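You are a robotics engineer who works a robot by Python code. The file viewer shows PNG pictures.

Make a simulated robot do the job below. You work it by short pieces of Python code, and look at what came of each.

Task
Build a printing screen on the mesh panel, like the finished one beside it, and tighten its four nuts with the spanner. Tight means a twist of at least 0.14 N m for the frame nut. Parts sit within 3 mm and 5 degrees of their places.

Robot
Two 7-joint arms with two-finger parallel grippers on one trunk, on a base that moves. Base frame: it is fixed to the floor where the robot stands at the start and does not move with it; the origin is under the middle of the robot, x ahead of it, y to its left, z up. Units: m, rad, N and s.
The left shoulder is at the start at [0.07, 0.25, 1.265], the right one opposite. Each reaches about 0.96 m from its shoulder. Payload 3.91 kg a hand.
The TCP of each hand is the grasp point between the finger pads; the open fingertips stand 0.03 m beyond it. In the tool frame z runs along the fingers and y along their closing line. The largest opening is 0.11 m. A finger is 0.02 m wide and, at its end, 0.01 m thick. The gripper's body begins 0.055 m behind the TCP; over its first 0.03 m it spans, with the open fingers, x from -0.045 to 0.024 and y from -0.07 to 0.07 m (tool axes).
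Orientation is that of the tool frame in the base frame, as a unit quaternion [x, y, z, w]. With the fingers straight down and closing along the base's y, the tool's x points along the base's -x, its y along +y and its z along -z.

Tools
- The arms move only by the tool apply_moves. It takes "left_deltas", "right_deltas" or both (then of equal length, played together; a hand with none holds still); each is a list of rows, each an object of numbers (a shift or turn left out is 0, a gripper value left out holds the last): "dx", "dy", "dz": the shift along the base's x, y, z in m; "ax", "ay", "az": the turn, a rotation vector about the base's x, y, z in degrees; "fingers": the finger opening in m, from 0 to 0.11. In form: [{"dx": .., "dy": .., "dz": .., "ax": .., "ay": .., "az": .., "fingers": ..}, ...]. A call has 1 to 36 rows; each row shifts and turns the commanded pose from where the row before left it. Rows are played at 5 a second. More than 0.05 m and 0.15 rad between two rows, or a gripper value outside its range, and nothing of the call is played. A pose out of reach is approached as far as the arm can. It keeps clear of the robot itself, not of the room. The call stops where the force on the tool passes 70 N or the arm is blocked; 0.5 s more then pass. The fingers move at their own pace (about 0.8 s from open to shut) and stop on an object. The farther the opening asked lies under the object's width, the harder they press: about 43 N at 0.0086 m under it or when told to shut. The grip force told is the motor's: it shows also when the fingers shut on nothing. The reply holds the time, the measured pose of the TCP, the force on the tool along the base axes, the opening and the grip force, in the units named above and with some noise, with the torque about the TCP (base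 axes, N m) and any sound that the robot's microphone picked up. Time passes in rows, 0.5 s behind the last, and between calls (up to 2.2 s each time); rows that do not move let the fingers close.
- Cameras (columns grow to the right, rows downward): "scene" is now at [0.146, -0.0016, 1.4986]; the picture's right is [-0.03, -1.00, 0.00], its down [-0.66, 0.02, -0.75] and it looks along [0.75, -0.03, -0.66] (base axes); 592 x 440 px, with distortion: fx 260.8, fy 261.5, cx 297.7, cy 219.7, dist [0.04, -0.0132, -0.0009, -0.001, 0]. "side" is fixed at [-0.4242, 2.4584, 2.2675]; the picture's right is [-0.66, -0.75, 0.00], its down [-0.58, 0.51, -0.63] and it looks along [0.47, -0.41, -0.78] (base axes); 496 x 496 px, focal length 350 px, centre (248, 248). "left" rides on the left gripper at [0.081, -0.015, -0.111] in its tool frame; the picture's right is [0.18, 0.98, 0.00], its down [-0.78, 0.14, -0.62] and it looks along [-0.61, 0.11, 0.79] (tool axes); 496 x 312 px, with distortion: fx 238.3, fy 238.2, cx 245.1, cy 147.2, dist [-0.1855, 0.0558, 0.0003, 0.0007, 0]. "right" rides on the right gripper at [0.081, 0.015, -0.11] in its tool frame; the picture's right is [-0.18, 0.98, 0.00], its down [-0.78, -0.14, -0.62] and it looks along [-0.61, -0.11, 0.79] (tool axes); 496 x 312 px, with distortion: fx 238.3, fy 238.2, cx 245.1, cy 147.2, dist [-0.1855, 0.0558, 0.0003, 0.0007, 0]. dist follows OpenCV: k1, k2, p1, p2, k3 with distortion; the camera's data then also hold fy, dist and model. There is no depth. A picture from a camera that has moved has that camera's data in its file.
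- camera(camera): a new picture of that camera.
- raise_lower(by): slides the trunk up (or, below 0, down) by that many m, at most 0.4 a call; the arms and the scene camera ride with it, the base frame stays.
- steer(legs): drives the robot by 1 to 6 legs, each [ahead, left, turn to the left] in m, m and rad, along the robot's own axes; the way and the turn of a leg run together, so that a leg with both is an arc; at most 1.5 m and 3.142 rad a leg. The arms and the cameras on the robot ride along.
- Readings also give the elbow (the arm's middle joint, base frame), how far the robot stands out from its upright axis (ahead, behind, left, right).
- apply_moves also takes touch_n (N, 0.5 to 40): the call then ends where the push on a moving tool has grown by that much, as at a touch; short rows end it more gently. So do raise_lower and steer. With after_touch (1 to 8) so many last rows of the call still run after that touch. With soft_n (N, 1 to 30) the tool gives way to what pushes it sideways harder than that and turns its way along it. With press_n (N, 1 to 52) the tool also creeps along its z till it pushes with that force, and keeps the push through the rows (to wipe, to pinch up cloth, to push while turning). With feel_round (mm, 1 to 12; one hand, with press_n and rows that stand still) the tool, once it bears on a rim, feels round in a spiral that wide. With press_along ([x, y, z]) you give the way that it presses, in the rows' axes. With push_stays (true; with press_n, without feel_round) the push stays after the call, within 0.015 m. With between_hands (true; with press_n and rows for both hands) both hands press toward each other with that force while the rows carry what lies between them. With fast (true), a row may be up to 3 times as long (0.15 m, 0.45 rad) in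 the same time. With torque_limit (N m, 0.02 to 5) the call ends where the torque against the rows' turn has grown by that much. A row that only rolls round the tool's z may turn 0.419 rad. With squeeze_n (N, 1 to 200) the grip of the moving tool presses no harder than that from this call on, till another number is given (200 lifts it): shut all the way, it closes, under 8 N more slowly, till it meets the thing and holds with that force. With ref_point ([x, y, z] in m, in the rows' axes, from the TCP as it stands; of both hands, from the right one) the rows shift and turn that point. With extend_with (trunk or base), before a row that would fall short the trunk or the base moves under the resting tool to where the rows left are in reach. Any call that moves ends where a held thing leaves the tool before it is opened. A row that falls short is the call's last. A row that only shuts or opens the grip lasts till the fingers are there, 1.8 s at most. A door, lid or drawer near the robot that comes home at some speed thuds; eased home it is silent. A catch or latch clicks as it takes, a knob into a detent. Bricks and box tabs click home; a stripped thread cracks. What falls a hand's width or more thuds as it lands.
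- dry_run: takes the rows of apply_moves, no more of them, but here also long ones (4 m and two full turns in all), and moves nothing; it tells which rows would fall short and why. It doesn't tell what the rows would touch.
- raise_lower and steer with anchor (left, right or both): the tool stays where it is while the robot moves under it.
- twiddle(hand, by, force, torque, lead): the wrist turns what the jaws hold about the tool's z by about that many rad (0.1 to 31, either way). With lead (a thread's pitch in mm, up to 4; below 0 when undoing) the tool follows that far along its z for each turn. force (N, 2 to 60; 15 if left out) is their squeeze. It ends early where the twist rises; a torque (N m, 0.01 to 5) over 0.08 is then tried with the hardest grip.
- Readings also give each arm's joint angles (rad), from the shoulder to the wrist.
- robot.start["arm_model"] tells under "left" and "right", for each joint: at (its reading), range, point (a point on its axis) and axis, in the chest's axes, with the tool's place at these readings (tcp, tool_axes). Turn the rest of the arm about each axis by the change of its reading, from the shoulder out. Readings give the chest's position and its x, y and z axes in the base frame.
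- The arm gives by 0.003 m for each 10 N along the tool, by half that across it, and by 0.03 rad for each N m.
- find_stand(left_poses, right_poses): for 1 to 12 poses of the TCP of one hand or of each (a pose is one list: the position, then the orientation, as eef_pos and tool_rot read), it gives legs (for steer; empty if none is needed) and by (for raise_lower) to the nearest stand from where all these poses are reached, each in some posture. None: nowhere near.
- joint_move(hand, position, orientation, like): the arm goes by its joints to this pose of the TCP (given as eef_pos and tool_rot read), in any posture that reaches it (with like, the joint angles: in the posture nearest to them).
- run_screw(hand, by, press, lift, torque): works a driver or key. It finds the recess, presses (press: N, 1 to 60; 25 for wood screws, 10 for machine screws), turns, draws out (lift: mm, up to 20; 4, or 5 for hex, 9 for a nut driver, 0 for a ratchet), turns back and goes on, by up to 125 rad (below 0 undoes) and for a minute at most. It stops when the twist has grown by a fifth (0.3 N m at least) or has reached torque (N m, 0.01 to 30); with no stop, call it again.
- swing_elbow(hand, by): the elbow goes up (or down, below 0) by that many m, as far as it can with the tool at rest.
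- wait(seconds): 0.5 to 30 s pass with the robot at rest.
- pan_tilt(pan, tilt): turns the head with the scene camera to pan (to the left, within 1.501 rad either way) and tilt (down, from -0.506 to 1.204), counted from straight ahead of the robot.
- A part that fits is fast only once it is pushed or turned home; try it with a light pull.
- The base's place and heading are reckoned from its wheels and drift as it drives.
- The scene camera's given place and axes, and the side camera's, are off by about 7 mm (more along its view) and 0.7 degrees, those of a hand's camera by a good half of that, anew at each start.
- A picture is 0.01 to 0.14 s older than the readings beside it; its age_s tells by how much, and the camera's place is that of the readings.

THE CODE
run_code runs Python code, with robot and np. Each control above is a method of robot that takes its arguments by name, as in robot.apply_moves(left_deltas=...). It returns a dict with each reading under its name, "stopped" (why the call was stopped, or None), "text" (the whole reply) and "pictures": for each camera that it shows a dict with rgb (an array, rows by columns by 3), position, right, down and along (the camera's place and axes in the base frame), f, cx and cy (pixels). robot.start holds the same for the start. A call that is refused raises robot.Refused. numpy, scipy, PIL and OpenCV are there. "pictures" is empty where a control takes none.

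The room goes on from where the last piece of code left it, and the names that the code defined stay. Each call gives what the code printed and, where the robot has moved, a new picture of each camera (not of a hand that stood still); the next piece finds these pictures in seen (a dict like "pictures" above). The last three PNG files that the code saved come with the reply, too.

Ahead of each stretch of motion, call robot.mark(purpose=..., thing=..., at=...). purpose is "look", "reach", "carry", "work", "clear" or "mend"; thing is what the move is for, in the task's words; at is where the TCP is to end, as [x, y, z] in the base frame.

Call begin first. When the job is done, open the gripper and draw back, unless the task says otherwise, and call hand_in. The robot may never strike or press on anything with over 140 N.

Request:
begin()

```text
The code runs in /workdir/runs/start0.
time: 0.0
left_eef_pos: [0.6042, 0.3884, 1.1443]
left_tool_rot: [0.0, 1.0, -0.002, -0.001]
left_contact_force: [1.6, -0.1, 1.3]
left_torque: [0.0, -0.03, 0.01]
left_width: 0.1102
left_grip_force: 0.0
left_joint angles: [1.264, 0.956, -0.942, 1.649, 1.414, -1.951, 0.607]
left_elbow: [0.3062, 0.5675, 1.2026]
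right_eef_pos: [0.4151, -0.083, 1.0617]
right_tool_rot: [0.0, 1.0, 0.0, -0.001]
right_contact_force: [0.8, 0.7, 0.1]
right_torque: [-0.03, 0.02, 0.03]
right_width: 0.11
right_grip_force: 0.1
right_joint angles: [1.079, 0.487, -1.089, 2.22, -1.801, 2.005, -1.567]
right_elbow: [0.3935, -0.4223, 1.1028]
trunk travel left (down, up): [-0.7, 0.24]
robot x, y, heading: [0.0027, -0.0025, 0.004]
stands out: [0.661, 0.29, 0.653, 0.5]
chest position: [0.0041, 0.0012, 1.2644]
chest axes: [[1.0, 0.0, -0.0038], [0.0, 1.0, -0.0009], [0.0038, 0.0009, 1.0]]
head pan, tilt: [-0.033, 0.717]
at 0 s; pictures: scene, right, left, side
```

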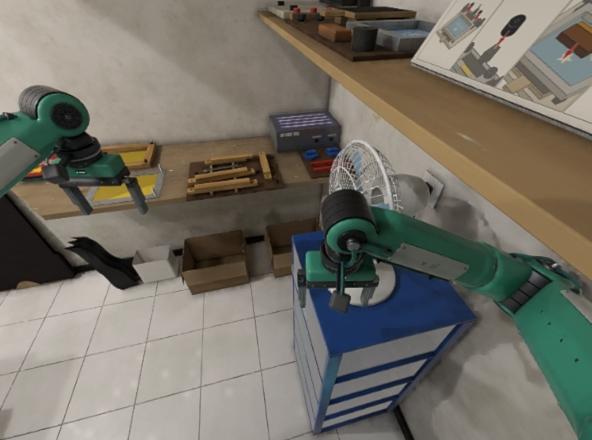

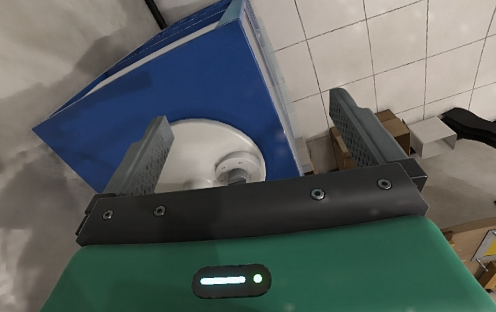

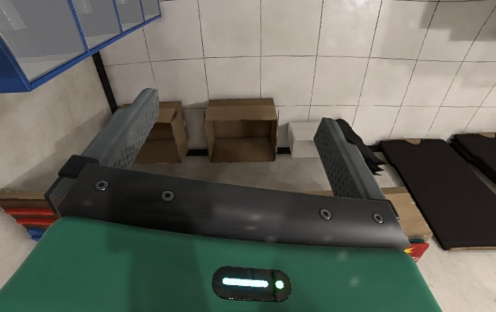

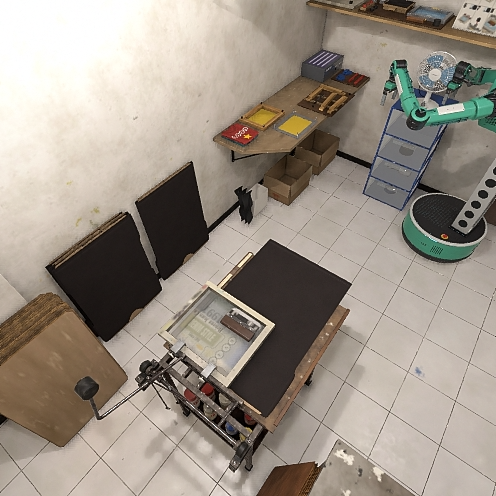

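```python
from PIL import Image
import cv2
print(robot.start.keys())
P=robot.start['pictures']
for k,v in P.items(): print(k,{a:b for a,b in v.items() if a!='rgb'})
def crop(p,box,s,name):
    im=Image.fromarray(p['rgb']).crop(box); im=im.resize((im.width*s,im.height*s),Image.BICUBIC); im.save(name)
crop(P['scene'],(0,100,360,260),4,'a.png')
crop(P['side'],(200,40,400,180),6,'b.png')
print(robot.start['arm_model'])
print([m for m in dir(robot) if not m.startswith('_')])
```

```text
dict_keys(['stopped', 'text', 'time', 'left_eef_pos', 'left_tool_rot', 'left_contact_force', 'left_torque', 'left_width', 'left_grip_force', 'left_joint angles', 'left_elbow', 'right_eef_pos', 'right_tool_rot', 'right_contact_force', 'right_torque', 'right_width', 'right_grip_force', 'right_joint angles', 'right_elbow', 'trunk travel left (down, up)', 'robot x, y, heading', 'stands out', 'chest position', 'chest axes', 'head pan, tilt', 'pictures', 'arm_model'])
scene {'position': array([ 0.146 , -0.0016,  1.4986]), 'right': array([-0.0339, -0.9994,  0.0011]), 'down': array([-0.6604,  0.0216, -0.7506]), 'along': array([ 0.7502, -0.0262, -0.6607]), 'f': 260.8, 'cx': 297.7, 'cy': 219.7, 'fy': 261.5, 'dist': array([ 0.04  , -0.0132, -0.0009, -0.001 ,  0.    ]), 'model': 'radial', 'age_s': 0.02}
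right {'position': array([ 0.3344, -0.0691,  1.173 ]), 'right': array([0.1787, 0.9839, 0.    ]), 'down': array([ 0.7763, -0.1409,  0.6143]), 'along': array([ 0.6044, -0.1097, -0.789 ]), 'f': 238.3, 'cx': 245.1, 'cy': 147.2, 'fy': 238.2, 'dist': array([-0.1855,  0.0558,  0.0003,  0.0007,  0.    ]), 'model': 'radial', 'age_s': 0.043}
left {'position': array([0.5246, 0.3738, 1.2568]), 'right': array([-1.781e-01,  9.840e-01, -6.000e-04]), 'down': array([0.7772, 0.1409, 0.6134]), 'along': array([ 0.6036,  0.1088, -0.7898]), 'f': 238.3, 'cx': 245.1, 'cy': 147.2, 'fy': 238.2, 'dist': array([-0.1855,  0.0558,  0.0003,  0.0007,  0.    ]), 'model': 'radial', 'age_s': 0.038}
side {'position': array([-0.4242,  2.4584,  2.2675]), 'right': array([-0.6596, -0.7516,  0.    ]), 'down': array([-0.5845,  0.5129, -0.6288]), 'along': array([ 0.4726, -0.4147, -0.7776]), 'f': 350.5, 'cx': 248.0, 'cy': 248.0, 'age_s': 0.021}
{'left': {'at': [1.26414, 0.95609, -0.94178, 1.64934, 1.41284, -1.9518, 0.6072], 'range': [[-1.15192, 2.96706], [-0.40143, 2.56563], [-2.56563, 2.56563], [0.03491, 2.51327], [-2.86234, 2.86234], [-2.00713, 2.00713], [-3.00197, 3.00197]], 'point': [[0.0652, 0.1732, 0.0007], [0.0652, 0.2488, 0.0008], [0.1312, 0.3469, -0.0197], [0.3015, 0.5663, -0.0604], [0.4038, 0.5192, -0.0186], [0.595, 0.386, 0.0761], [0.5954, 0.386, 0.0211]], 'axis': [[0.0, -1.0, -0.0009], [0.2982, -0.0009, 0.9545], [-0.5505, -0.8171, 0.1712], [0.2177, -0.3384, -0.9155], [-0.7603, 0.5294, -0.3765], [-0.5702, -0.8215, -0.0036], [-0.0061, -0.0001, 1.0]], 'slides': [False, False, False, False, False, False, False], 'tcp': [0.5962, 0.386, -0.1139], 'tool_axes': [[-1.0, -0.0005, -0.0061], [-0.0005, 1.0, 0.0001], [0.0061, 0.0001, -1.0]]}, 'right': {'at': [1.07949, 0.48747, -1.08961, 2.21954, -1.80066, 2.00521, -1.56678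], 'range': [[-1.15192, 2.96706], [-0.40143, 2.56563], [-2.56563, 2.56563], [0.03491, 2.51327], [-2.86234, 2.86234], [-2.00713, 2.00713], [-3.00197, 3.00197]], 'point': [[0.0652, -0.1756, 0.0004], [0.0652, -0.2512, 0.0003], [0.1588, -0.3074, -0.0494], [0.3891, -0.4228, -0.1611], [0.4078, -0.3134, -0.1152], [0.4062, -0.0853, -0.0091], [0.4066, -0.0852, -0.0641]], 'axis': [[0.0, -1.0, -0.0009], [-0.4685, 0.0008, -0.8835], [0.7806, -0.468, -0.4143], [0.2237, -0.4097, 0.8843], [-0.0064, 0.9067, 0.4217], [-1.0, -0.004, -0.0066], [0.0066, 0.001, -1.0]], 'slides': [False, False, False, False, False, False, False], 'tcp': [0.4074, -0.0851, -0.1991], 'tool_axes': [[-1.0, 0.0, -0.0066], [0.0, 1.0, 0.001], [0.0066, 0.001, -1.0]]}}
['Refused', 'start']
at 0 s; pictures: a.png, b.png
```

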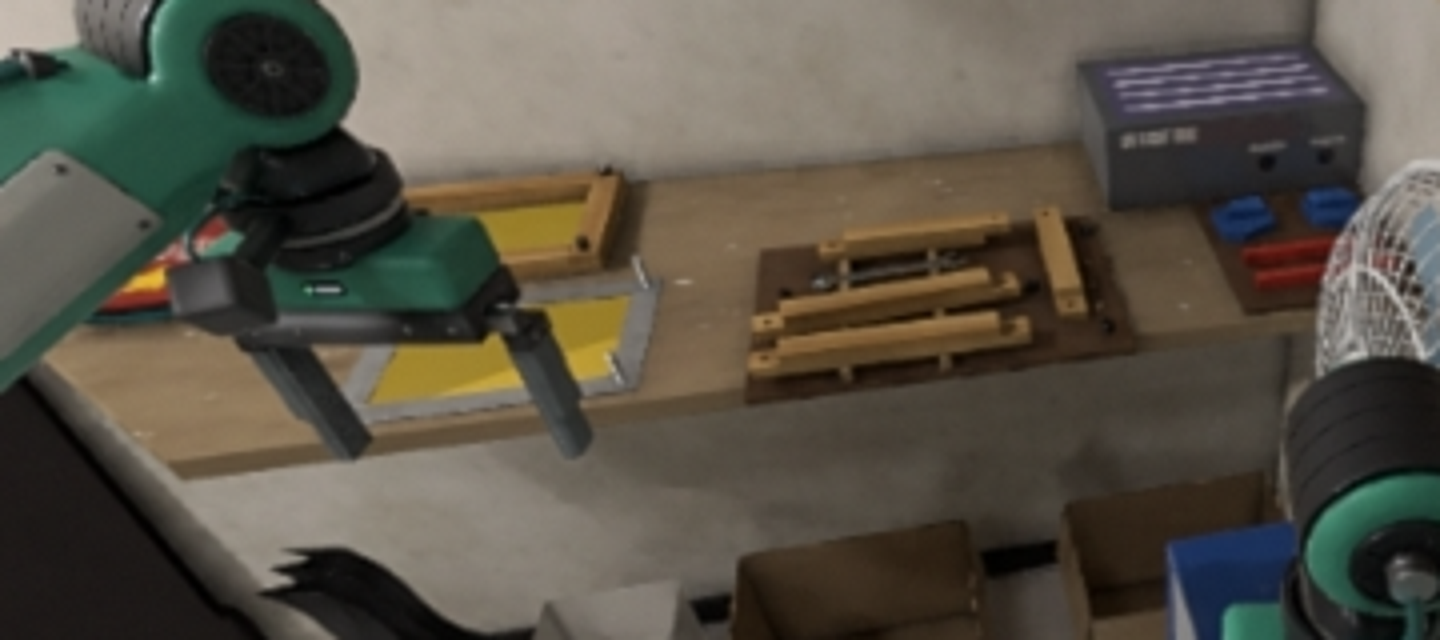

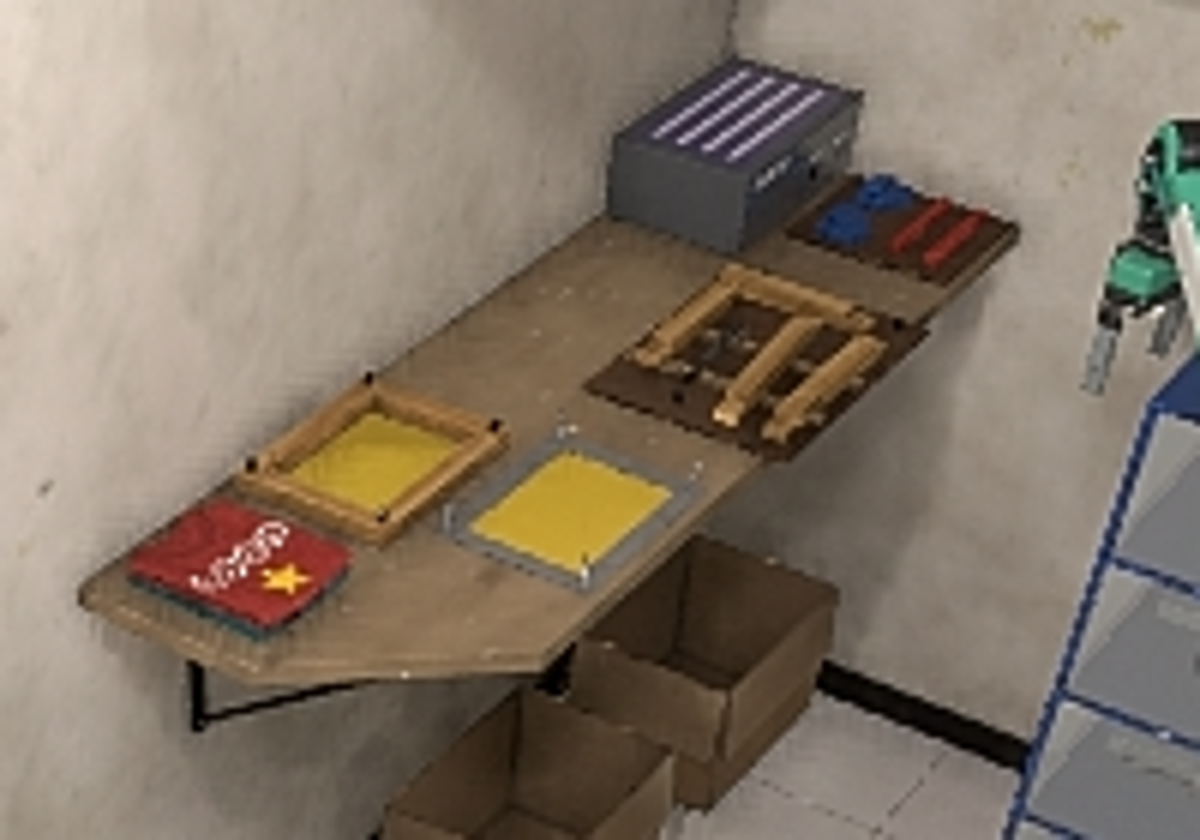

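```python
from scipy.spatial.transform import Rotation as Rot
np.set_printoptions(precision=4,suppress=True,linewidth=150)
def K(p): return np.array([[p['f'],0,p['cx']],[0,p.get('fy',p['f']),p['cy']],[0,0,1.]])
def D(p): return np.array(p.get('dist',np.zeros(5)),float)
def RC(p):
    R=np.array([p['right'],p['down'],p['along']],float).T
    u,s,vt=np.linalg.svd(R); return u@vt
def ray(p,uv):
    n=cv2.undistortPointsIter(np.array([[uv]],float),K(p),D(p),None,None,(3,100,1e-10))[0,0]
    d=RC(p)@np.array([n[0],n[1],1.]); return np.array(p['position'],float),d/np.linalg.norm(d)
def onz(p,uv,z):
    o,d=ray(p,uv); return o+d*(z-o[2])/d[2]
def proj(p,X):
    X=np.atleast_2d(np.array(X,float)); c=(X-p['position'])@RC(p)
    return cv2.projectPoints(c,np.zeros(3),np.zeros(3),K(p),D(p))[0][:,0]
def tri(*obs):
    A=np.zeros((3,3));b=np.zeros(3)
    rs=[ray(p,uv) for p,uv in obs]
    for o,d in rs:
        M=np.eye(3)-np.outer(d,d);A+=M;b+=M@o
    X=np.linalg.solve(A,b)
    return X,[round(float(np.linalg.norm(np.cross(X-o,d))),4) for o,d in rs]
sc=lambda u,v:(u/4-.5+0,v/4-.5+100)
sd=lambda u,v:(u/6-.5+200,v/6-.5+40)
for n,a,b in [('panel far right',(661,281),(570,432)),('panel near right',(640,388),(712,488)),('tray near left',(748,402),(785,461)),('tray far left',(760,252),(585,386)),('tray near right',(1137,350),(930,328)),('bench corner',(185,465),(545,660)),('model nut',(607,171),(369,378)),('model nut2',(583,243),(495,426))]:
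    print(n,tri((P['scene'],sc(*a)),(P['side'],sd(*b))))
for n,uv in [('cab top fl',(292,236)),('cab top nl',(327,352)),('cab nr',(477,318))]:
    print(n,[onz(P['scene'],uv,z) for z in (0.7,0.8,0.9)])
for n,uv in [('cab',(316,434)),('box1',(190,294)),('box1b',(249,285)),('box2',(272,278)),('wallbase',(255,242))]:
    print(n,onz(P['scene'],uv,0))
for n,uv in [('cab',(364,196)),('cab2',(402,210)),('box',(287,206)),('box',(318,174)),('press',(304,385)),('press',(246,467)),('wall',(345,157)),('wall',(215,232))]:
    print(n,onz(P['side'],uv,0))
crop(P['side'],(250,0,496,280),4,'b.png')
```

```text
panel far right (array([1.2051, 0.5655, 0.8671]), [0.0124, 0.0124])
panel near right (array([1.0076, 0.5213, 0.8615]), [0.0127, 0.0127])
tray near left (array([0.9853, 0.4099, 0.8615]), [0.0104, 0.0104])
tray far left (array([1.2676, 0.4724, 0.8685]), [0.012, 0.012])
tray near right (array([1.0603, 0.0263, 0.8687]), [0.0072, 0.0072])
bench corner (array([0.9189, 0.9038, 0.8421]), [0.0158, 0.0158])
model nut (array([1.4329, 0.6995, 0.8932]), [0.0119, 0.0119])
model nut2 (array([1.248 , 0.658 , 0.8917]), [0.0126, 0.0126])
cab top fl [array([ 0.9471, -0.005 ,  0.7   ]), array([ 0.8468, -0.0046,  0.8   ]), array([ 0.7465, -0.0041,  0.9   ])]
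cab top nl [array([ 0.4655, -0.0993,  0.7   ]), array([ 0.4255, -0.0871,  0.8   ]), array([ 0.3855, -0.0749,  0.9   ])]
cab nr [array([ 0.5571, -0.5929,  0.7   ]), array([ 0.5057, -0.5188,  0.8   ]), array([ 0.4542, -0.4448,  0.9   ])]
cab [ 0.4023 -0.0943  0.    ]
box1 [1.1386 0.6657 0.    ]
box1b [1.1927 0.2901 0.    ]
box2 [1.244  0.1375 0.    ]
wallbase [1.5921 0.2858 0.    ]
cab [0.7058 0.0078 0.    ]
cab2 [ 0.3626 -0.1004  0.    ]
box [1.0909 0.6508 0.    ]
box [1.2083 0.0915 0.    ]
press [-0.1167  1.7176  0.    ]
press [-0.2088  2.2841  0.    ]
wall [ 1.2064 -0.3315  0.    ]
wall [1.2755 1.3461 0.    ]
at 0 s; pictures: b.png
```

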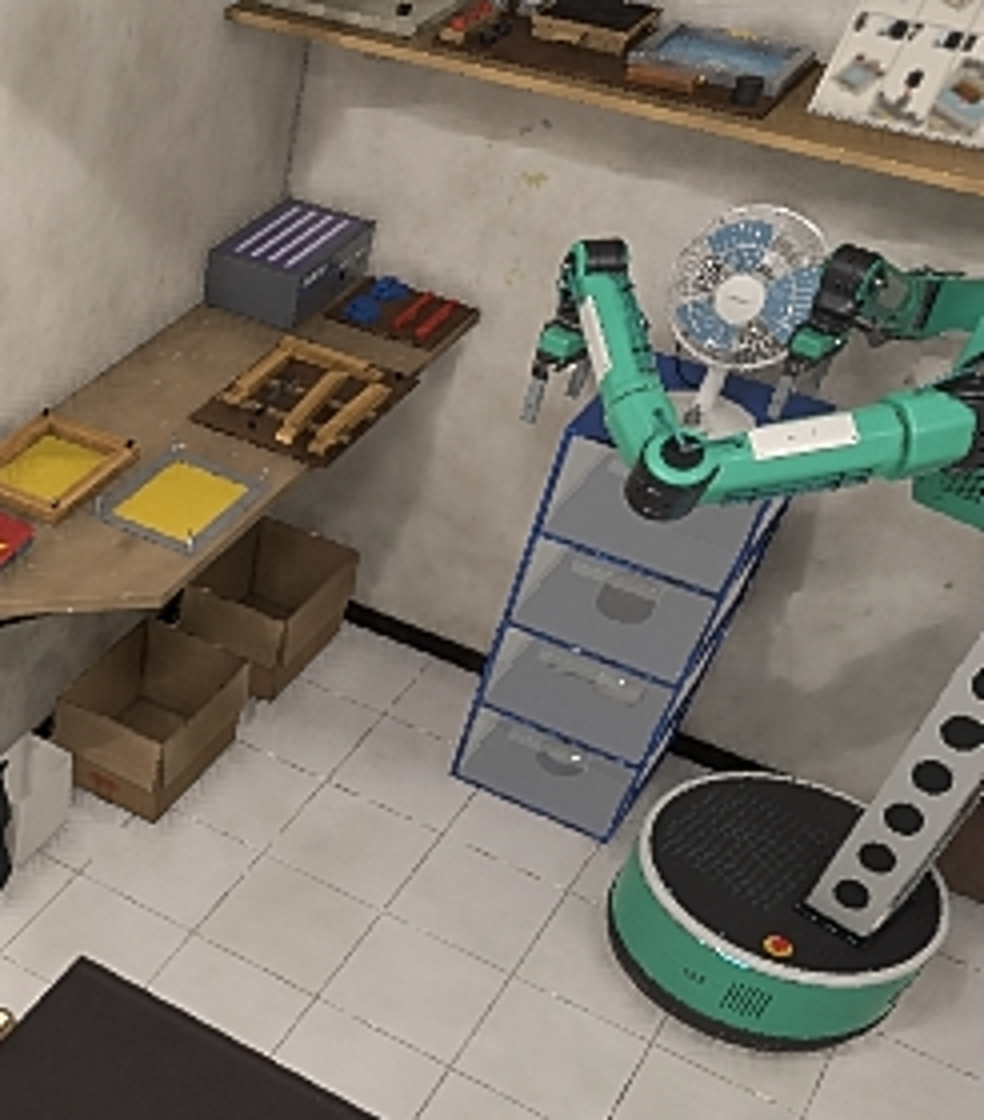

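```python
th=np.radians(11)
U=np.array([np.cos(th),np.sin(th),0]);V=np.array([-np.sin(th),np.cos(th),0])
def uvz(X): X=np.array(X); return np.array([X@U,X@V,X[2]])
crop(P['scene'],(280,110,480,330),5,'a.png')
crop(P['side'],(400,30,496,130),10,'b.png')
for n,a,b in [('fan top',(356,140),(441,51)),('fan hub',(347,176),(435,75)),('cab fl',(292,236),(392.5,108)),('shelf end',(259,11),(307,2))]:
    X,e=tri((P['scene'],a),(P['side'],b)); print(n,X,uvz(X),e)
print(uvz(robot.start['right_elbow']),uvz(robot.start['right_eef_pos']))
```

```text
fan top [ 0.5881 -0.1208  1.2915] [ 0.5542 -0.2308  1.2915] [0.0037, 0.0037]
fan hub [ 0.5753 -0.1089  1.1828] [ 0.5439 -0.2166  1.1828] [0.0402, 0.0402]
cab fl [ 0.7367 -0.0029  0.886 ] [ 0.7226 -0.1435  0.886 ] [0.0169, 0.0169]
shelf end [1.5801 0.116  1.4042] [ 1.5732 -0.1876  1.4042] [0.0102, 0.0102]
[ 0.3057 -0.4896  1.1028] [ 0.3916 -0.1607  1.0617]
at 0 s; pictures: a.png, b.png
```

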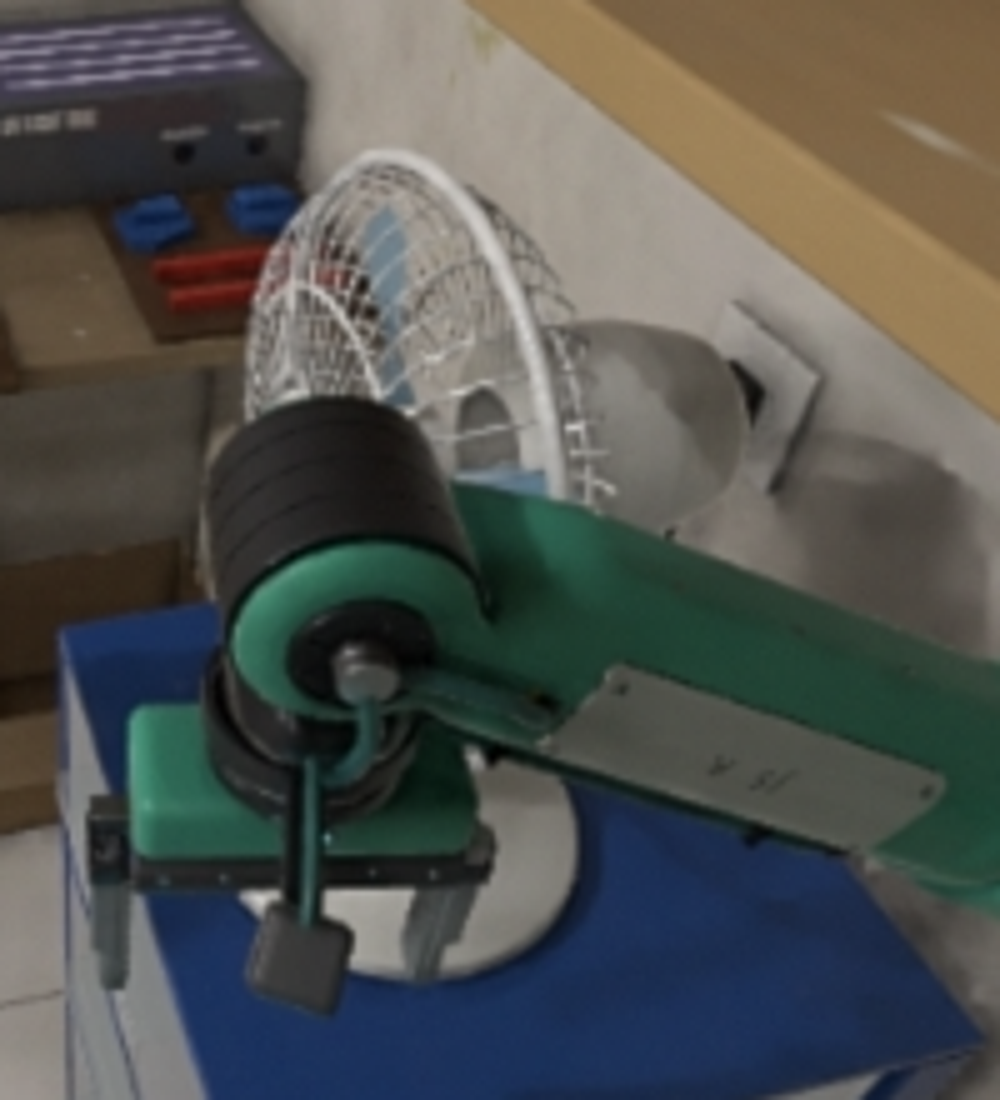

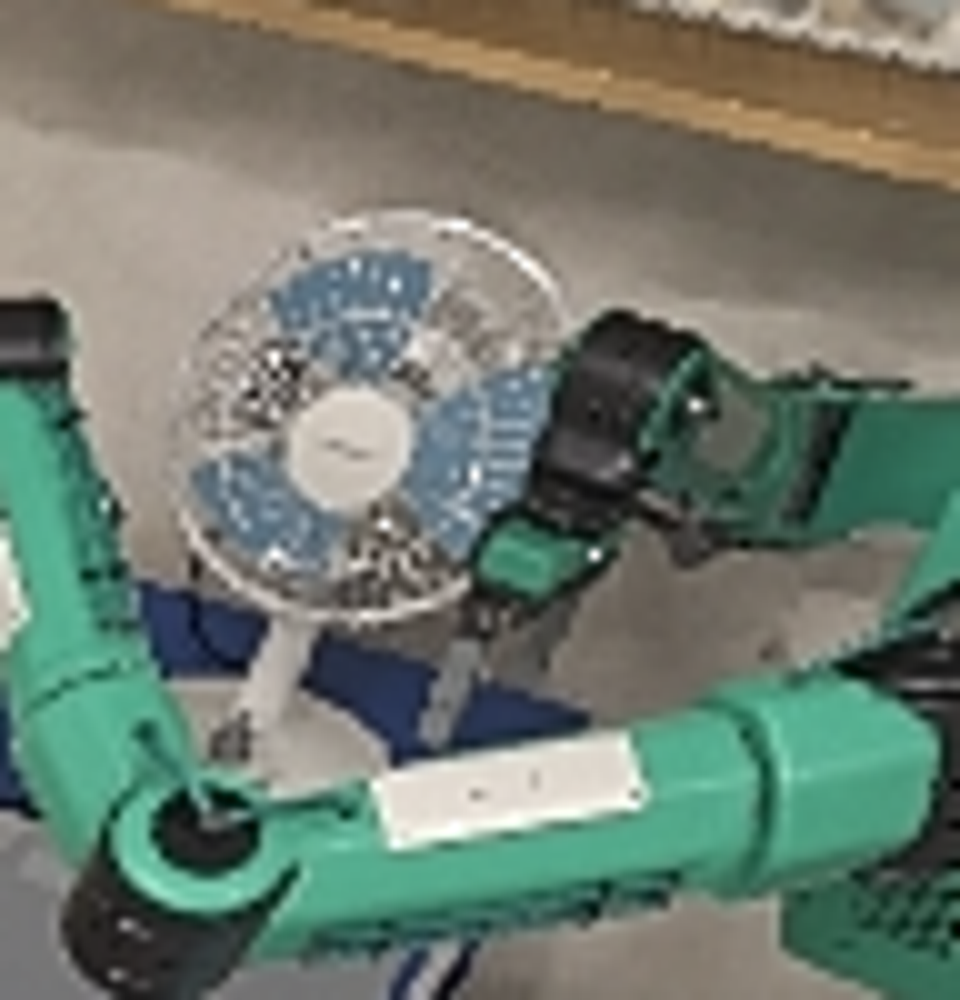

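```python
robot.mark(purpose="reach",thing="mesh panel and frame bars on the bench",at=[1.02,0.50,1.06])
r=robot.steer(legs=[[-0.08,0.44,0.188],[0.71,-0.06,0]])
print(r['text'])
robot.mark(purpose="look",thing="mesh panel and frame bars",at=list(r['right_eef_pos']))
r=robot.pan_tilt(pan=-0.1,tilt=1.03)
print(r['text'])
```

```text
time: 7.3
left_eef_pos: [1.1343, 0.9924, 1.1441]
left_tool_rot: [-0.087, 0.996, -0.002, -0.001]
left_contact_force: [0.7, 0.0, -0.5]
left_torque: [0.0, 0.01, 0.01]
left_width: 0.1102
left_grip_force: 0.1
left_joint angles: [1.264, 0.956, -0.942, 1.648, 1.414, -1.951, 0.606]
left_elbow: [0.8077, 1.1168, 1.2012]
right_eef_pos: [1.0282, 0.4945, 1.0625]
right_tool_rot: [-0.088, 0.996, -0.001, -0.002]
right_contact_force: [0.2, 0.4, 0.2]
right_torque: [0.0, -0.01, 0.03]
right_width: 0.11
right_grip_force: 0.0
right_joint angles: [1.08, 0.487, -1.089, 2.218, -1.799, 2.005, -1.567]
right_elbow: [1.0637, 0.1596, 1.1034]
trunk travel left (down, up): [-0.7, 0.24]
robot x, y, heading: [0.6066, 0.5044, 0.177]
stands out: [0.662, 0.29, 0.653, 0.5]
chest position: [0.6091, 0.5071, 1.2646]
chest axes: [[0.9848, 0.1737, -0.0042], [-0.1737, 0.9848, -0.0009], [0.004, 0.0016, 1.0]]
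head pan, tilt: [-0.033, 0.717]
time: 8.6
left_eef_pos: [1.1332, 0.9925, 1.146]
left_tool_rot: [-0.087, 0.996, -0.002, 0.0]
left_contact_force: [-0.2, -0.2, -0.2]
left_torque: [0.02, -0.01, 0.0]
left_width: 0.1102
left_grip_force: 0.1
left_joint angles: [1.264, 0.956, -0.941, 1.648, 1.414, -1.951, 0.606]
left_elbow: [0.8077, 1.1168, 1.2012]
right_eef_pos: [1.0284, 0.4947, 1.062]
right_tool_rot: [-0.088, 0.996, -0.001, -0.001]
right_contact_force: [0.8, 0.2, 0.3]
right_torque: [0.0, 0.02, -0.02]
right_width: 0.11
right_grip_force: 0.1
right_joint angles: [1.08, 0.487, -1.089, 2.218, -1.799, 2.005, -1.567]
right_elbow: [1.0637, 0.1596, 1.1034]
trunk travel left (down, up): [-0.7, 0.24]
robot x, y, heading: [0.6065, 0.5044, 0.177]
stands out: [0.662, 0.29, 0.653, 0.5]
chest position: [0.6086, 0.507, 1.2647]
chest axes: [[0.9848, 0.1737, -0.0038], [-0.1737, 0.9848, -0.001], [0.0036, 0.0016, 1.0]]
head pan, tilt: [-0.099, 1.028]
at 9 s; pictures: scene, right, left, side
```

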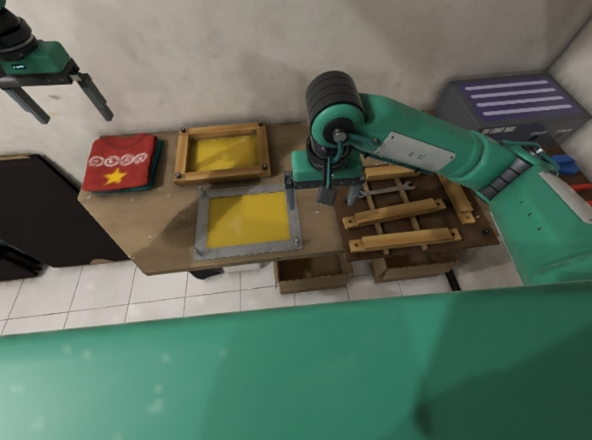

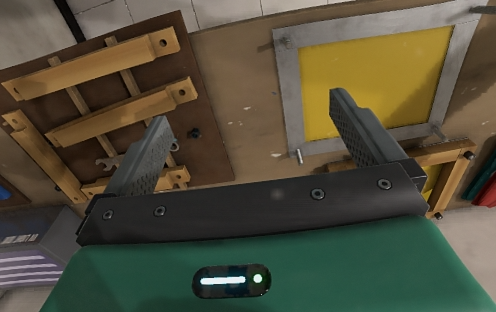

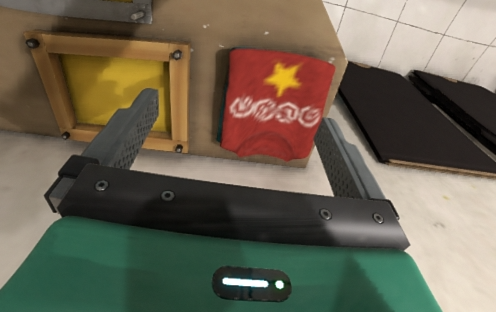

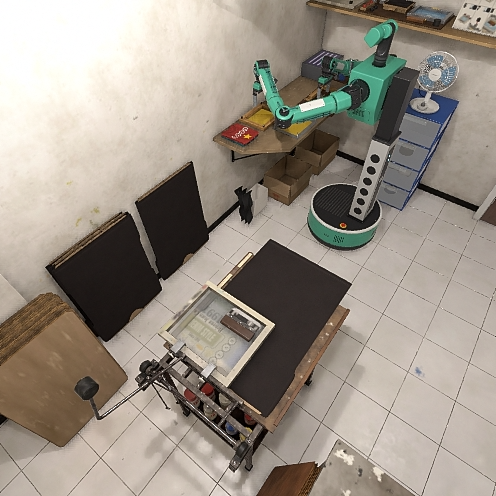

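```python
def snap(cam,n=6):
    ps=[robot.camera(camera=cam)['pictures'][cam] for _ in range(n)]
    p=dict(ps[-1]); p['rgb']=np.mean([q['rgb'].astype(float) for q in ps],0).round().astype(np.uint8)
    for k in ('position','right','down','along'): p[k]=np.mean([q[k] for q in ps],0)
    return p
from PIL import ImageDraw
def zoom(p,box,s,name,pts=None,gamma=0.8,grid=True):
    im=Image.fromarray((255*(p['rgb']/255.)**gamma).astype(np.uint8)).crop(box); im=im.resize((im.width*s,im.height*s),Image.BICUBIC)
    d=ImageDraw.Draw(im)
    if grid:
        for u in range((box[0]//10+1)*10,box[2],10):
            x=(u-box[0]+.5)*s; d.line([x,0,x,6],fill='cyan'); 
            if u%20==0 or s>6: d.text((x-8,7),str(u),fill='cyan')
        for v in range((box[1]//10+1)*10,box[3],10):
            y=(v-box[1]+.5)*s; d.line([0,y,6,y],fill='cyan'); 
            if v%20==0 or s>6: d.text((8,y-5),str(v),fill='cyan')
    if pts is not None:
        for u,v in pts:
            x=(u-box[0]+.5)*s;y=(v-box[1]+.5)*s; d.ellipse([x-2,y-2,x+2,y+2],fill='red')
    im.save(name)
    return lambda x,y:(x/s-.5+box[0],y/s-.5+box[1])
S1=snap('scene');R1=snap('right');L1=snap('left')
f1=zoom(S1,(165,110,315,270),7,'a.png')
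f2=zoom(S1,(325,145,510,265),7,'b.png')
f3=zoom(R1,(0,0,250,210),5,'c.png')
```

```text
at 9 s; pictures: a.png, b.png, c.png
```

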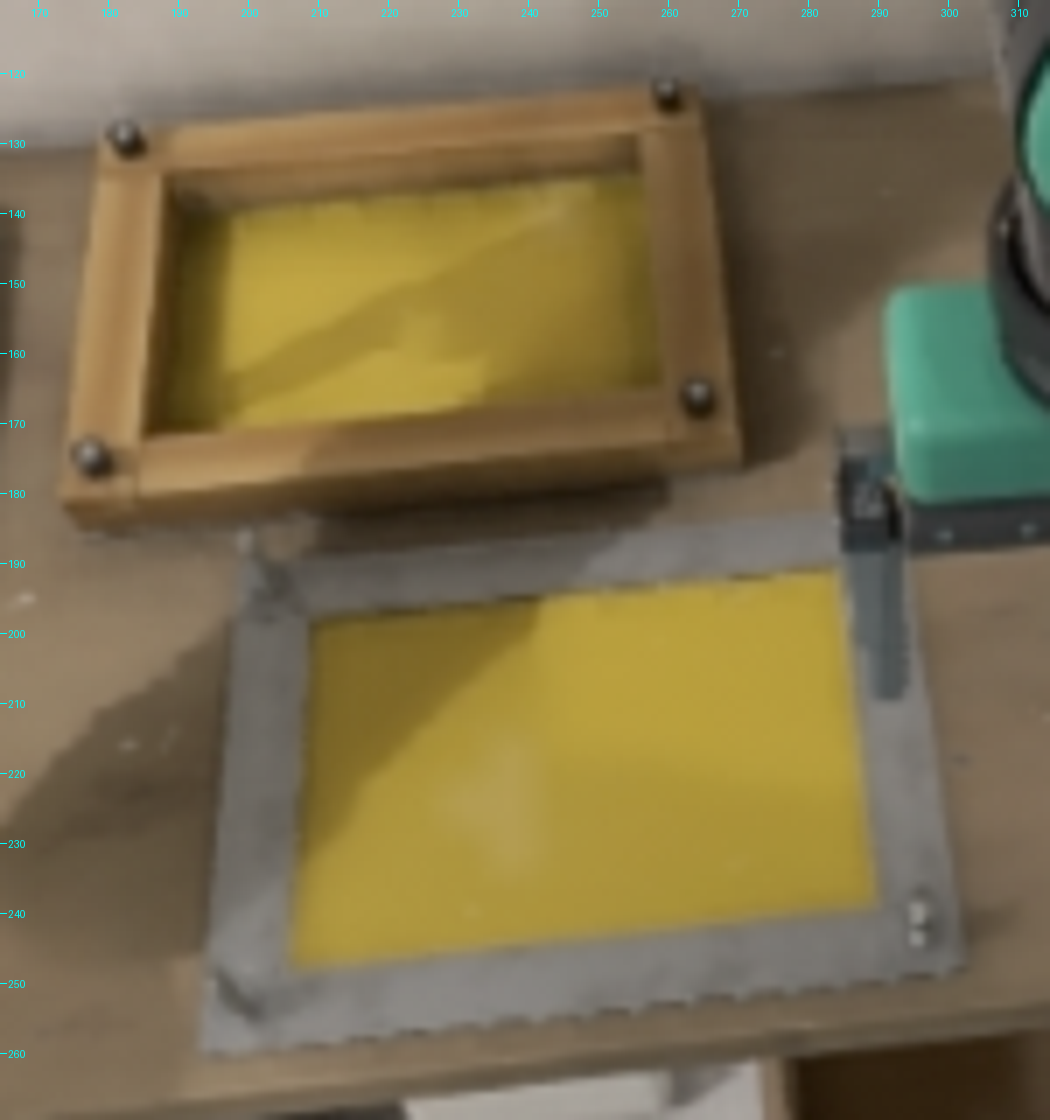

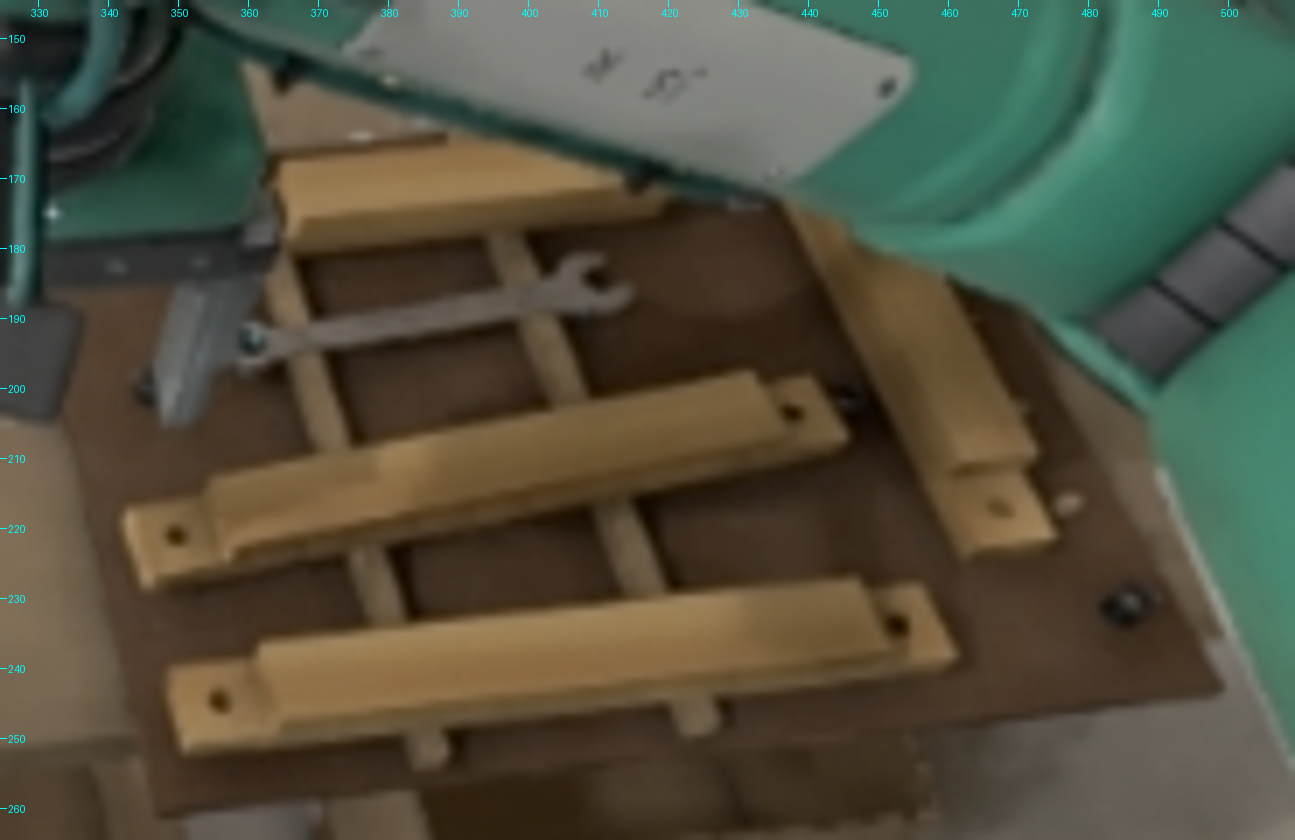

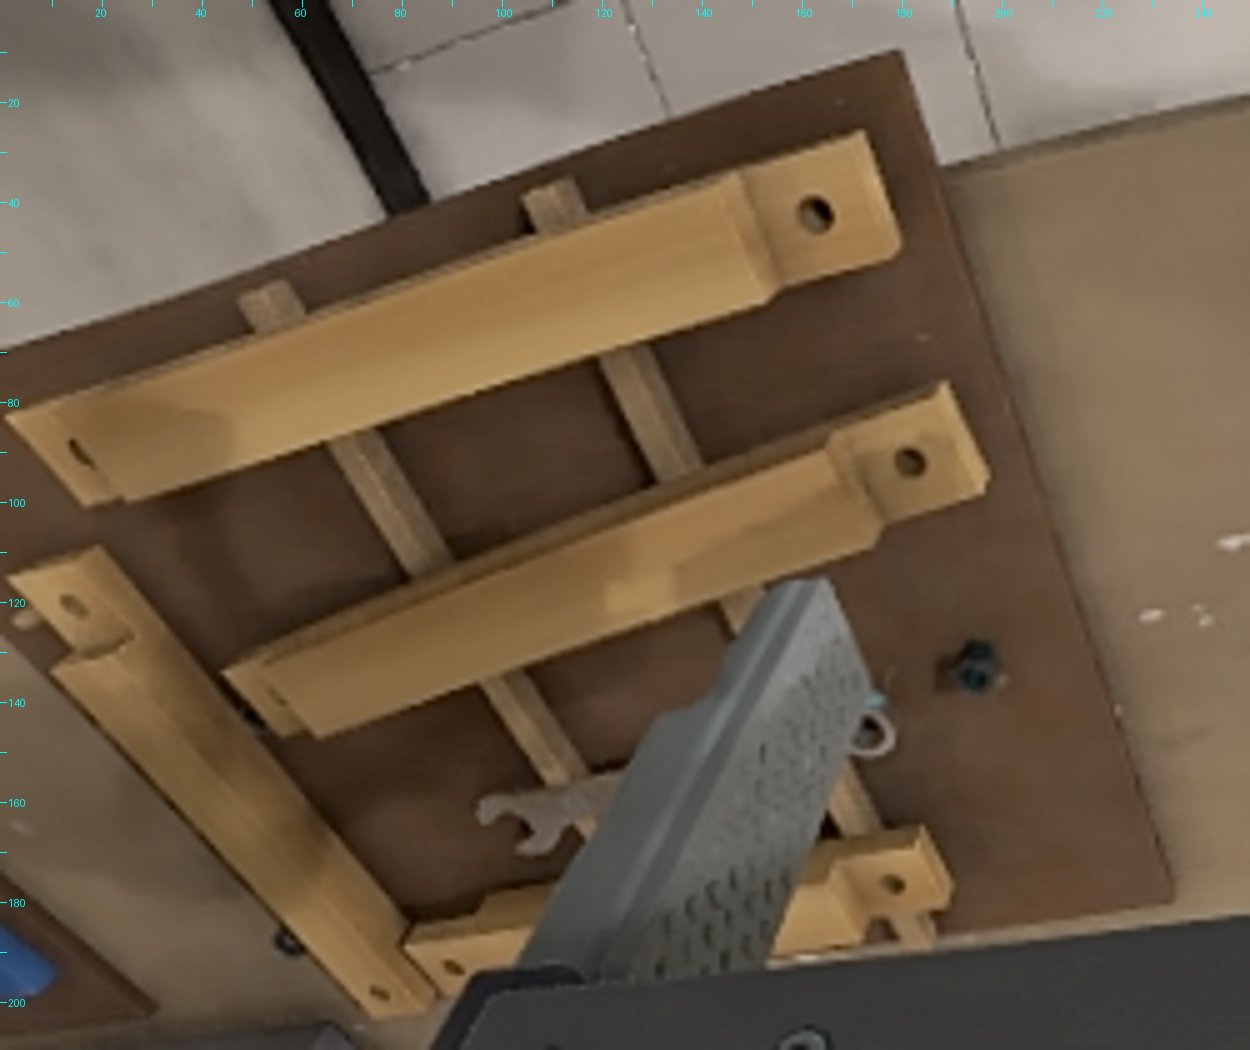

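```python
f4=zoom(L1,(10,0,210,165),7,'a.png')
f5=zoom(R1,(260,0,496,230),5,'b.png')
f6=zoom(R1,(390,110,496,230),10,'c.png')
for p in (S1,R1,L1): print({a:b for a,b in p.items() if a!='rgb'})
```

```text
{'position': array([0.7307, 0.5207, 1.4732]), 'right': array([ 0.0745, -0.9972,  0.0013]), 'down': array([-0.8562, -0.0646, -0.5126]), 'along': array([ 0.5113,  0.037 , -0.8586]), 'f': 260.8, 'cx': 297.7, 'cy': 219.7, 'fy': 261.5, 'dist': array([ 0.04  , -0.0132, -0.0009, -0.001 ,  0.    ]), 'model': 'radial', 'age_s': 0.048}
{'position': array([0.9466, 0.4953, 1.1736]), 'right': array([ 0.0057,  1.    , -0.0031]), 'down': array([ 0.7892, -0.0025,  0.6142]), 'along': array([ 0.6141, -0.0059, -0.7892]), 'f': 238.3, 'cx': 245.1, 'cy': 147.2, 'fy': 238.2, 'dist': array([-0.1855,  0.0558,  0.0003,  0.0007,  0.    ]), 'model': 'radial', 'age_s': 0.037}
{'position': array([1.0553, 0.9627, 1.255 ]), 'right': array([-0.347 ,  0.9379, -0.0015]), 'down': array([0.7403, 0.275 , 0.6133]), 'along': array([ 0.5756,  0.2117, -0.7898]), 'f': 238.3, 'cx': 245.1, 'cy': 147.2, 'fy': 238.2, 'dist': array([-0.1855,  0.0558,  0.0003,  0.0007,  0.    ]), 'model': 'radial', 'age_s': 0.033}
at 9 s; pictures: a.png, b.png, c.png
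```

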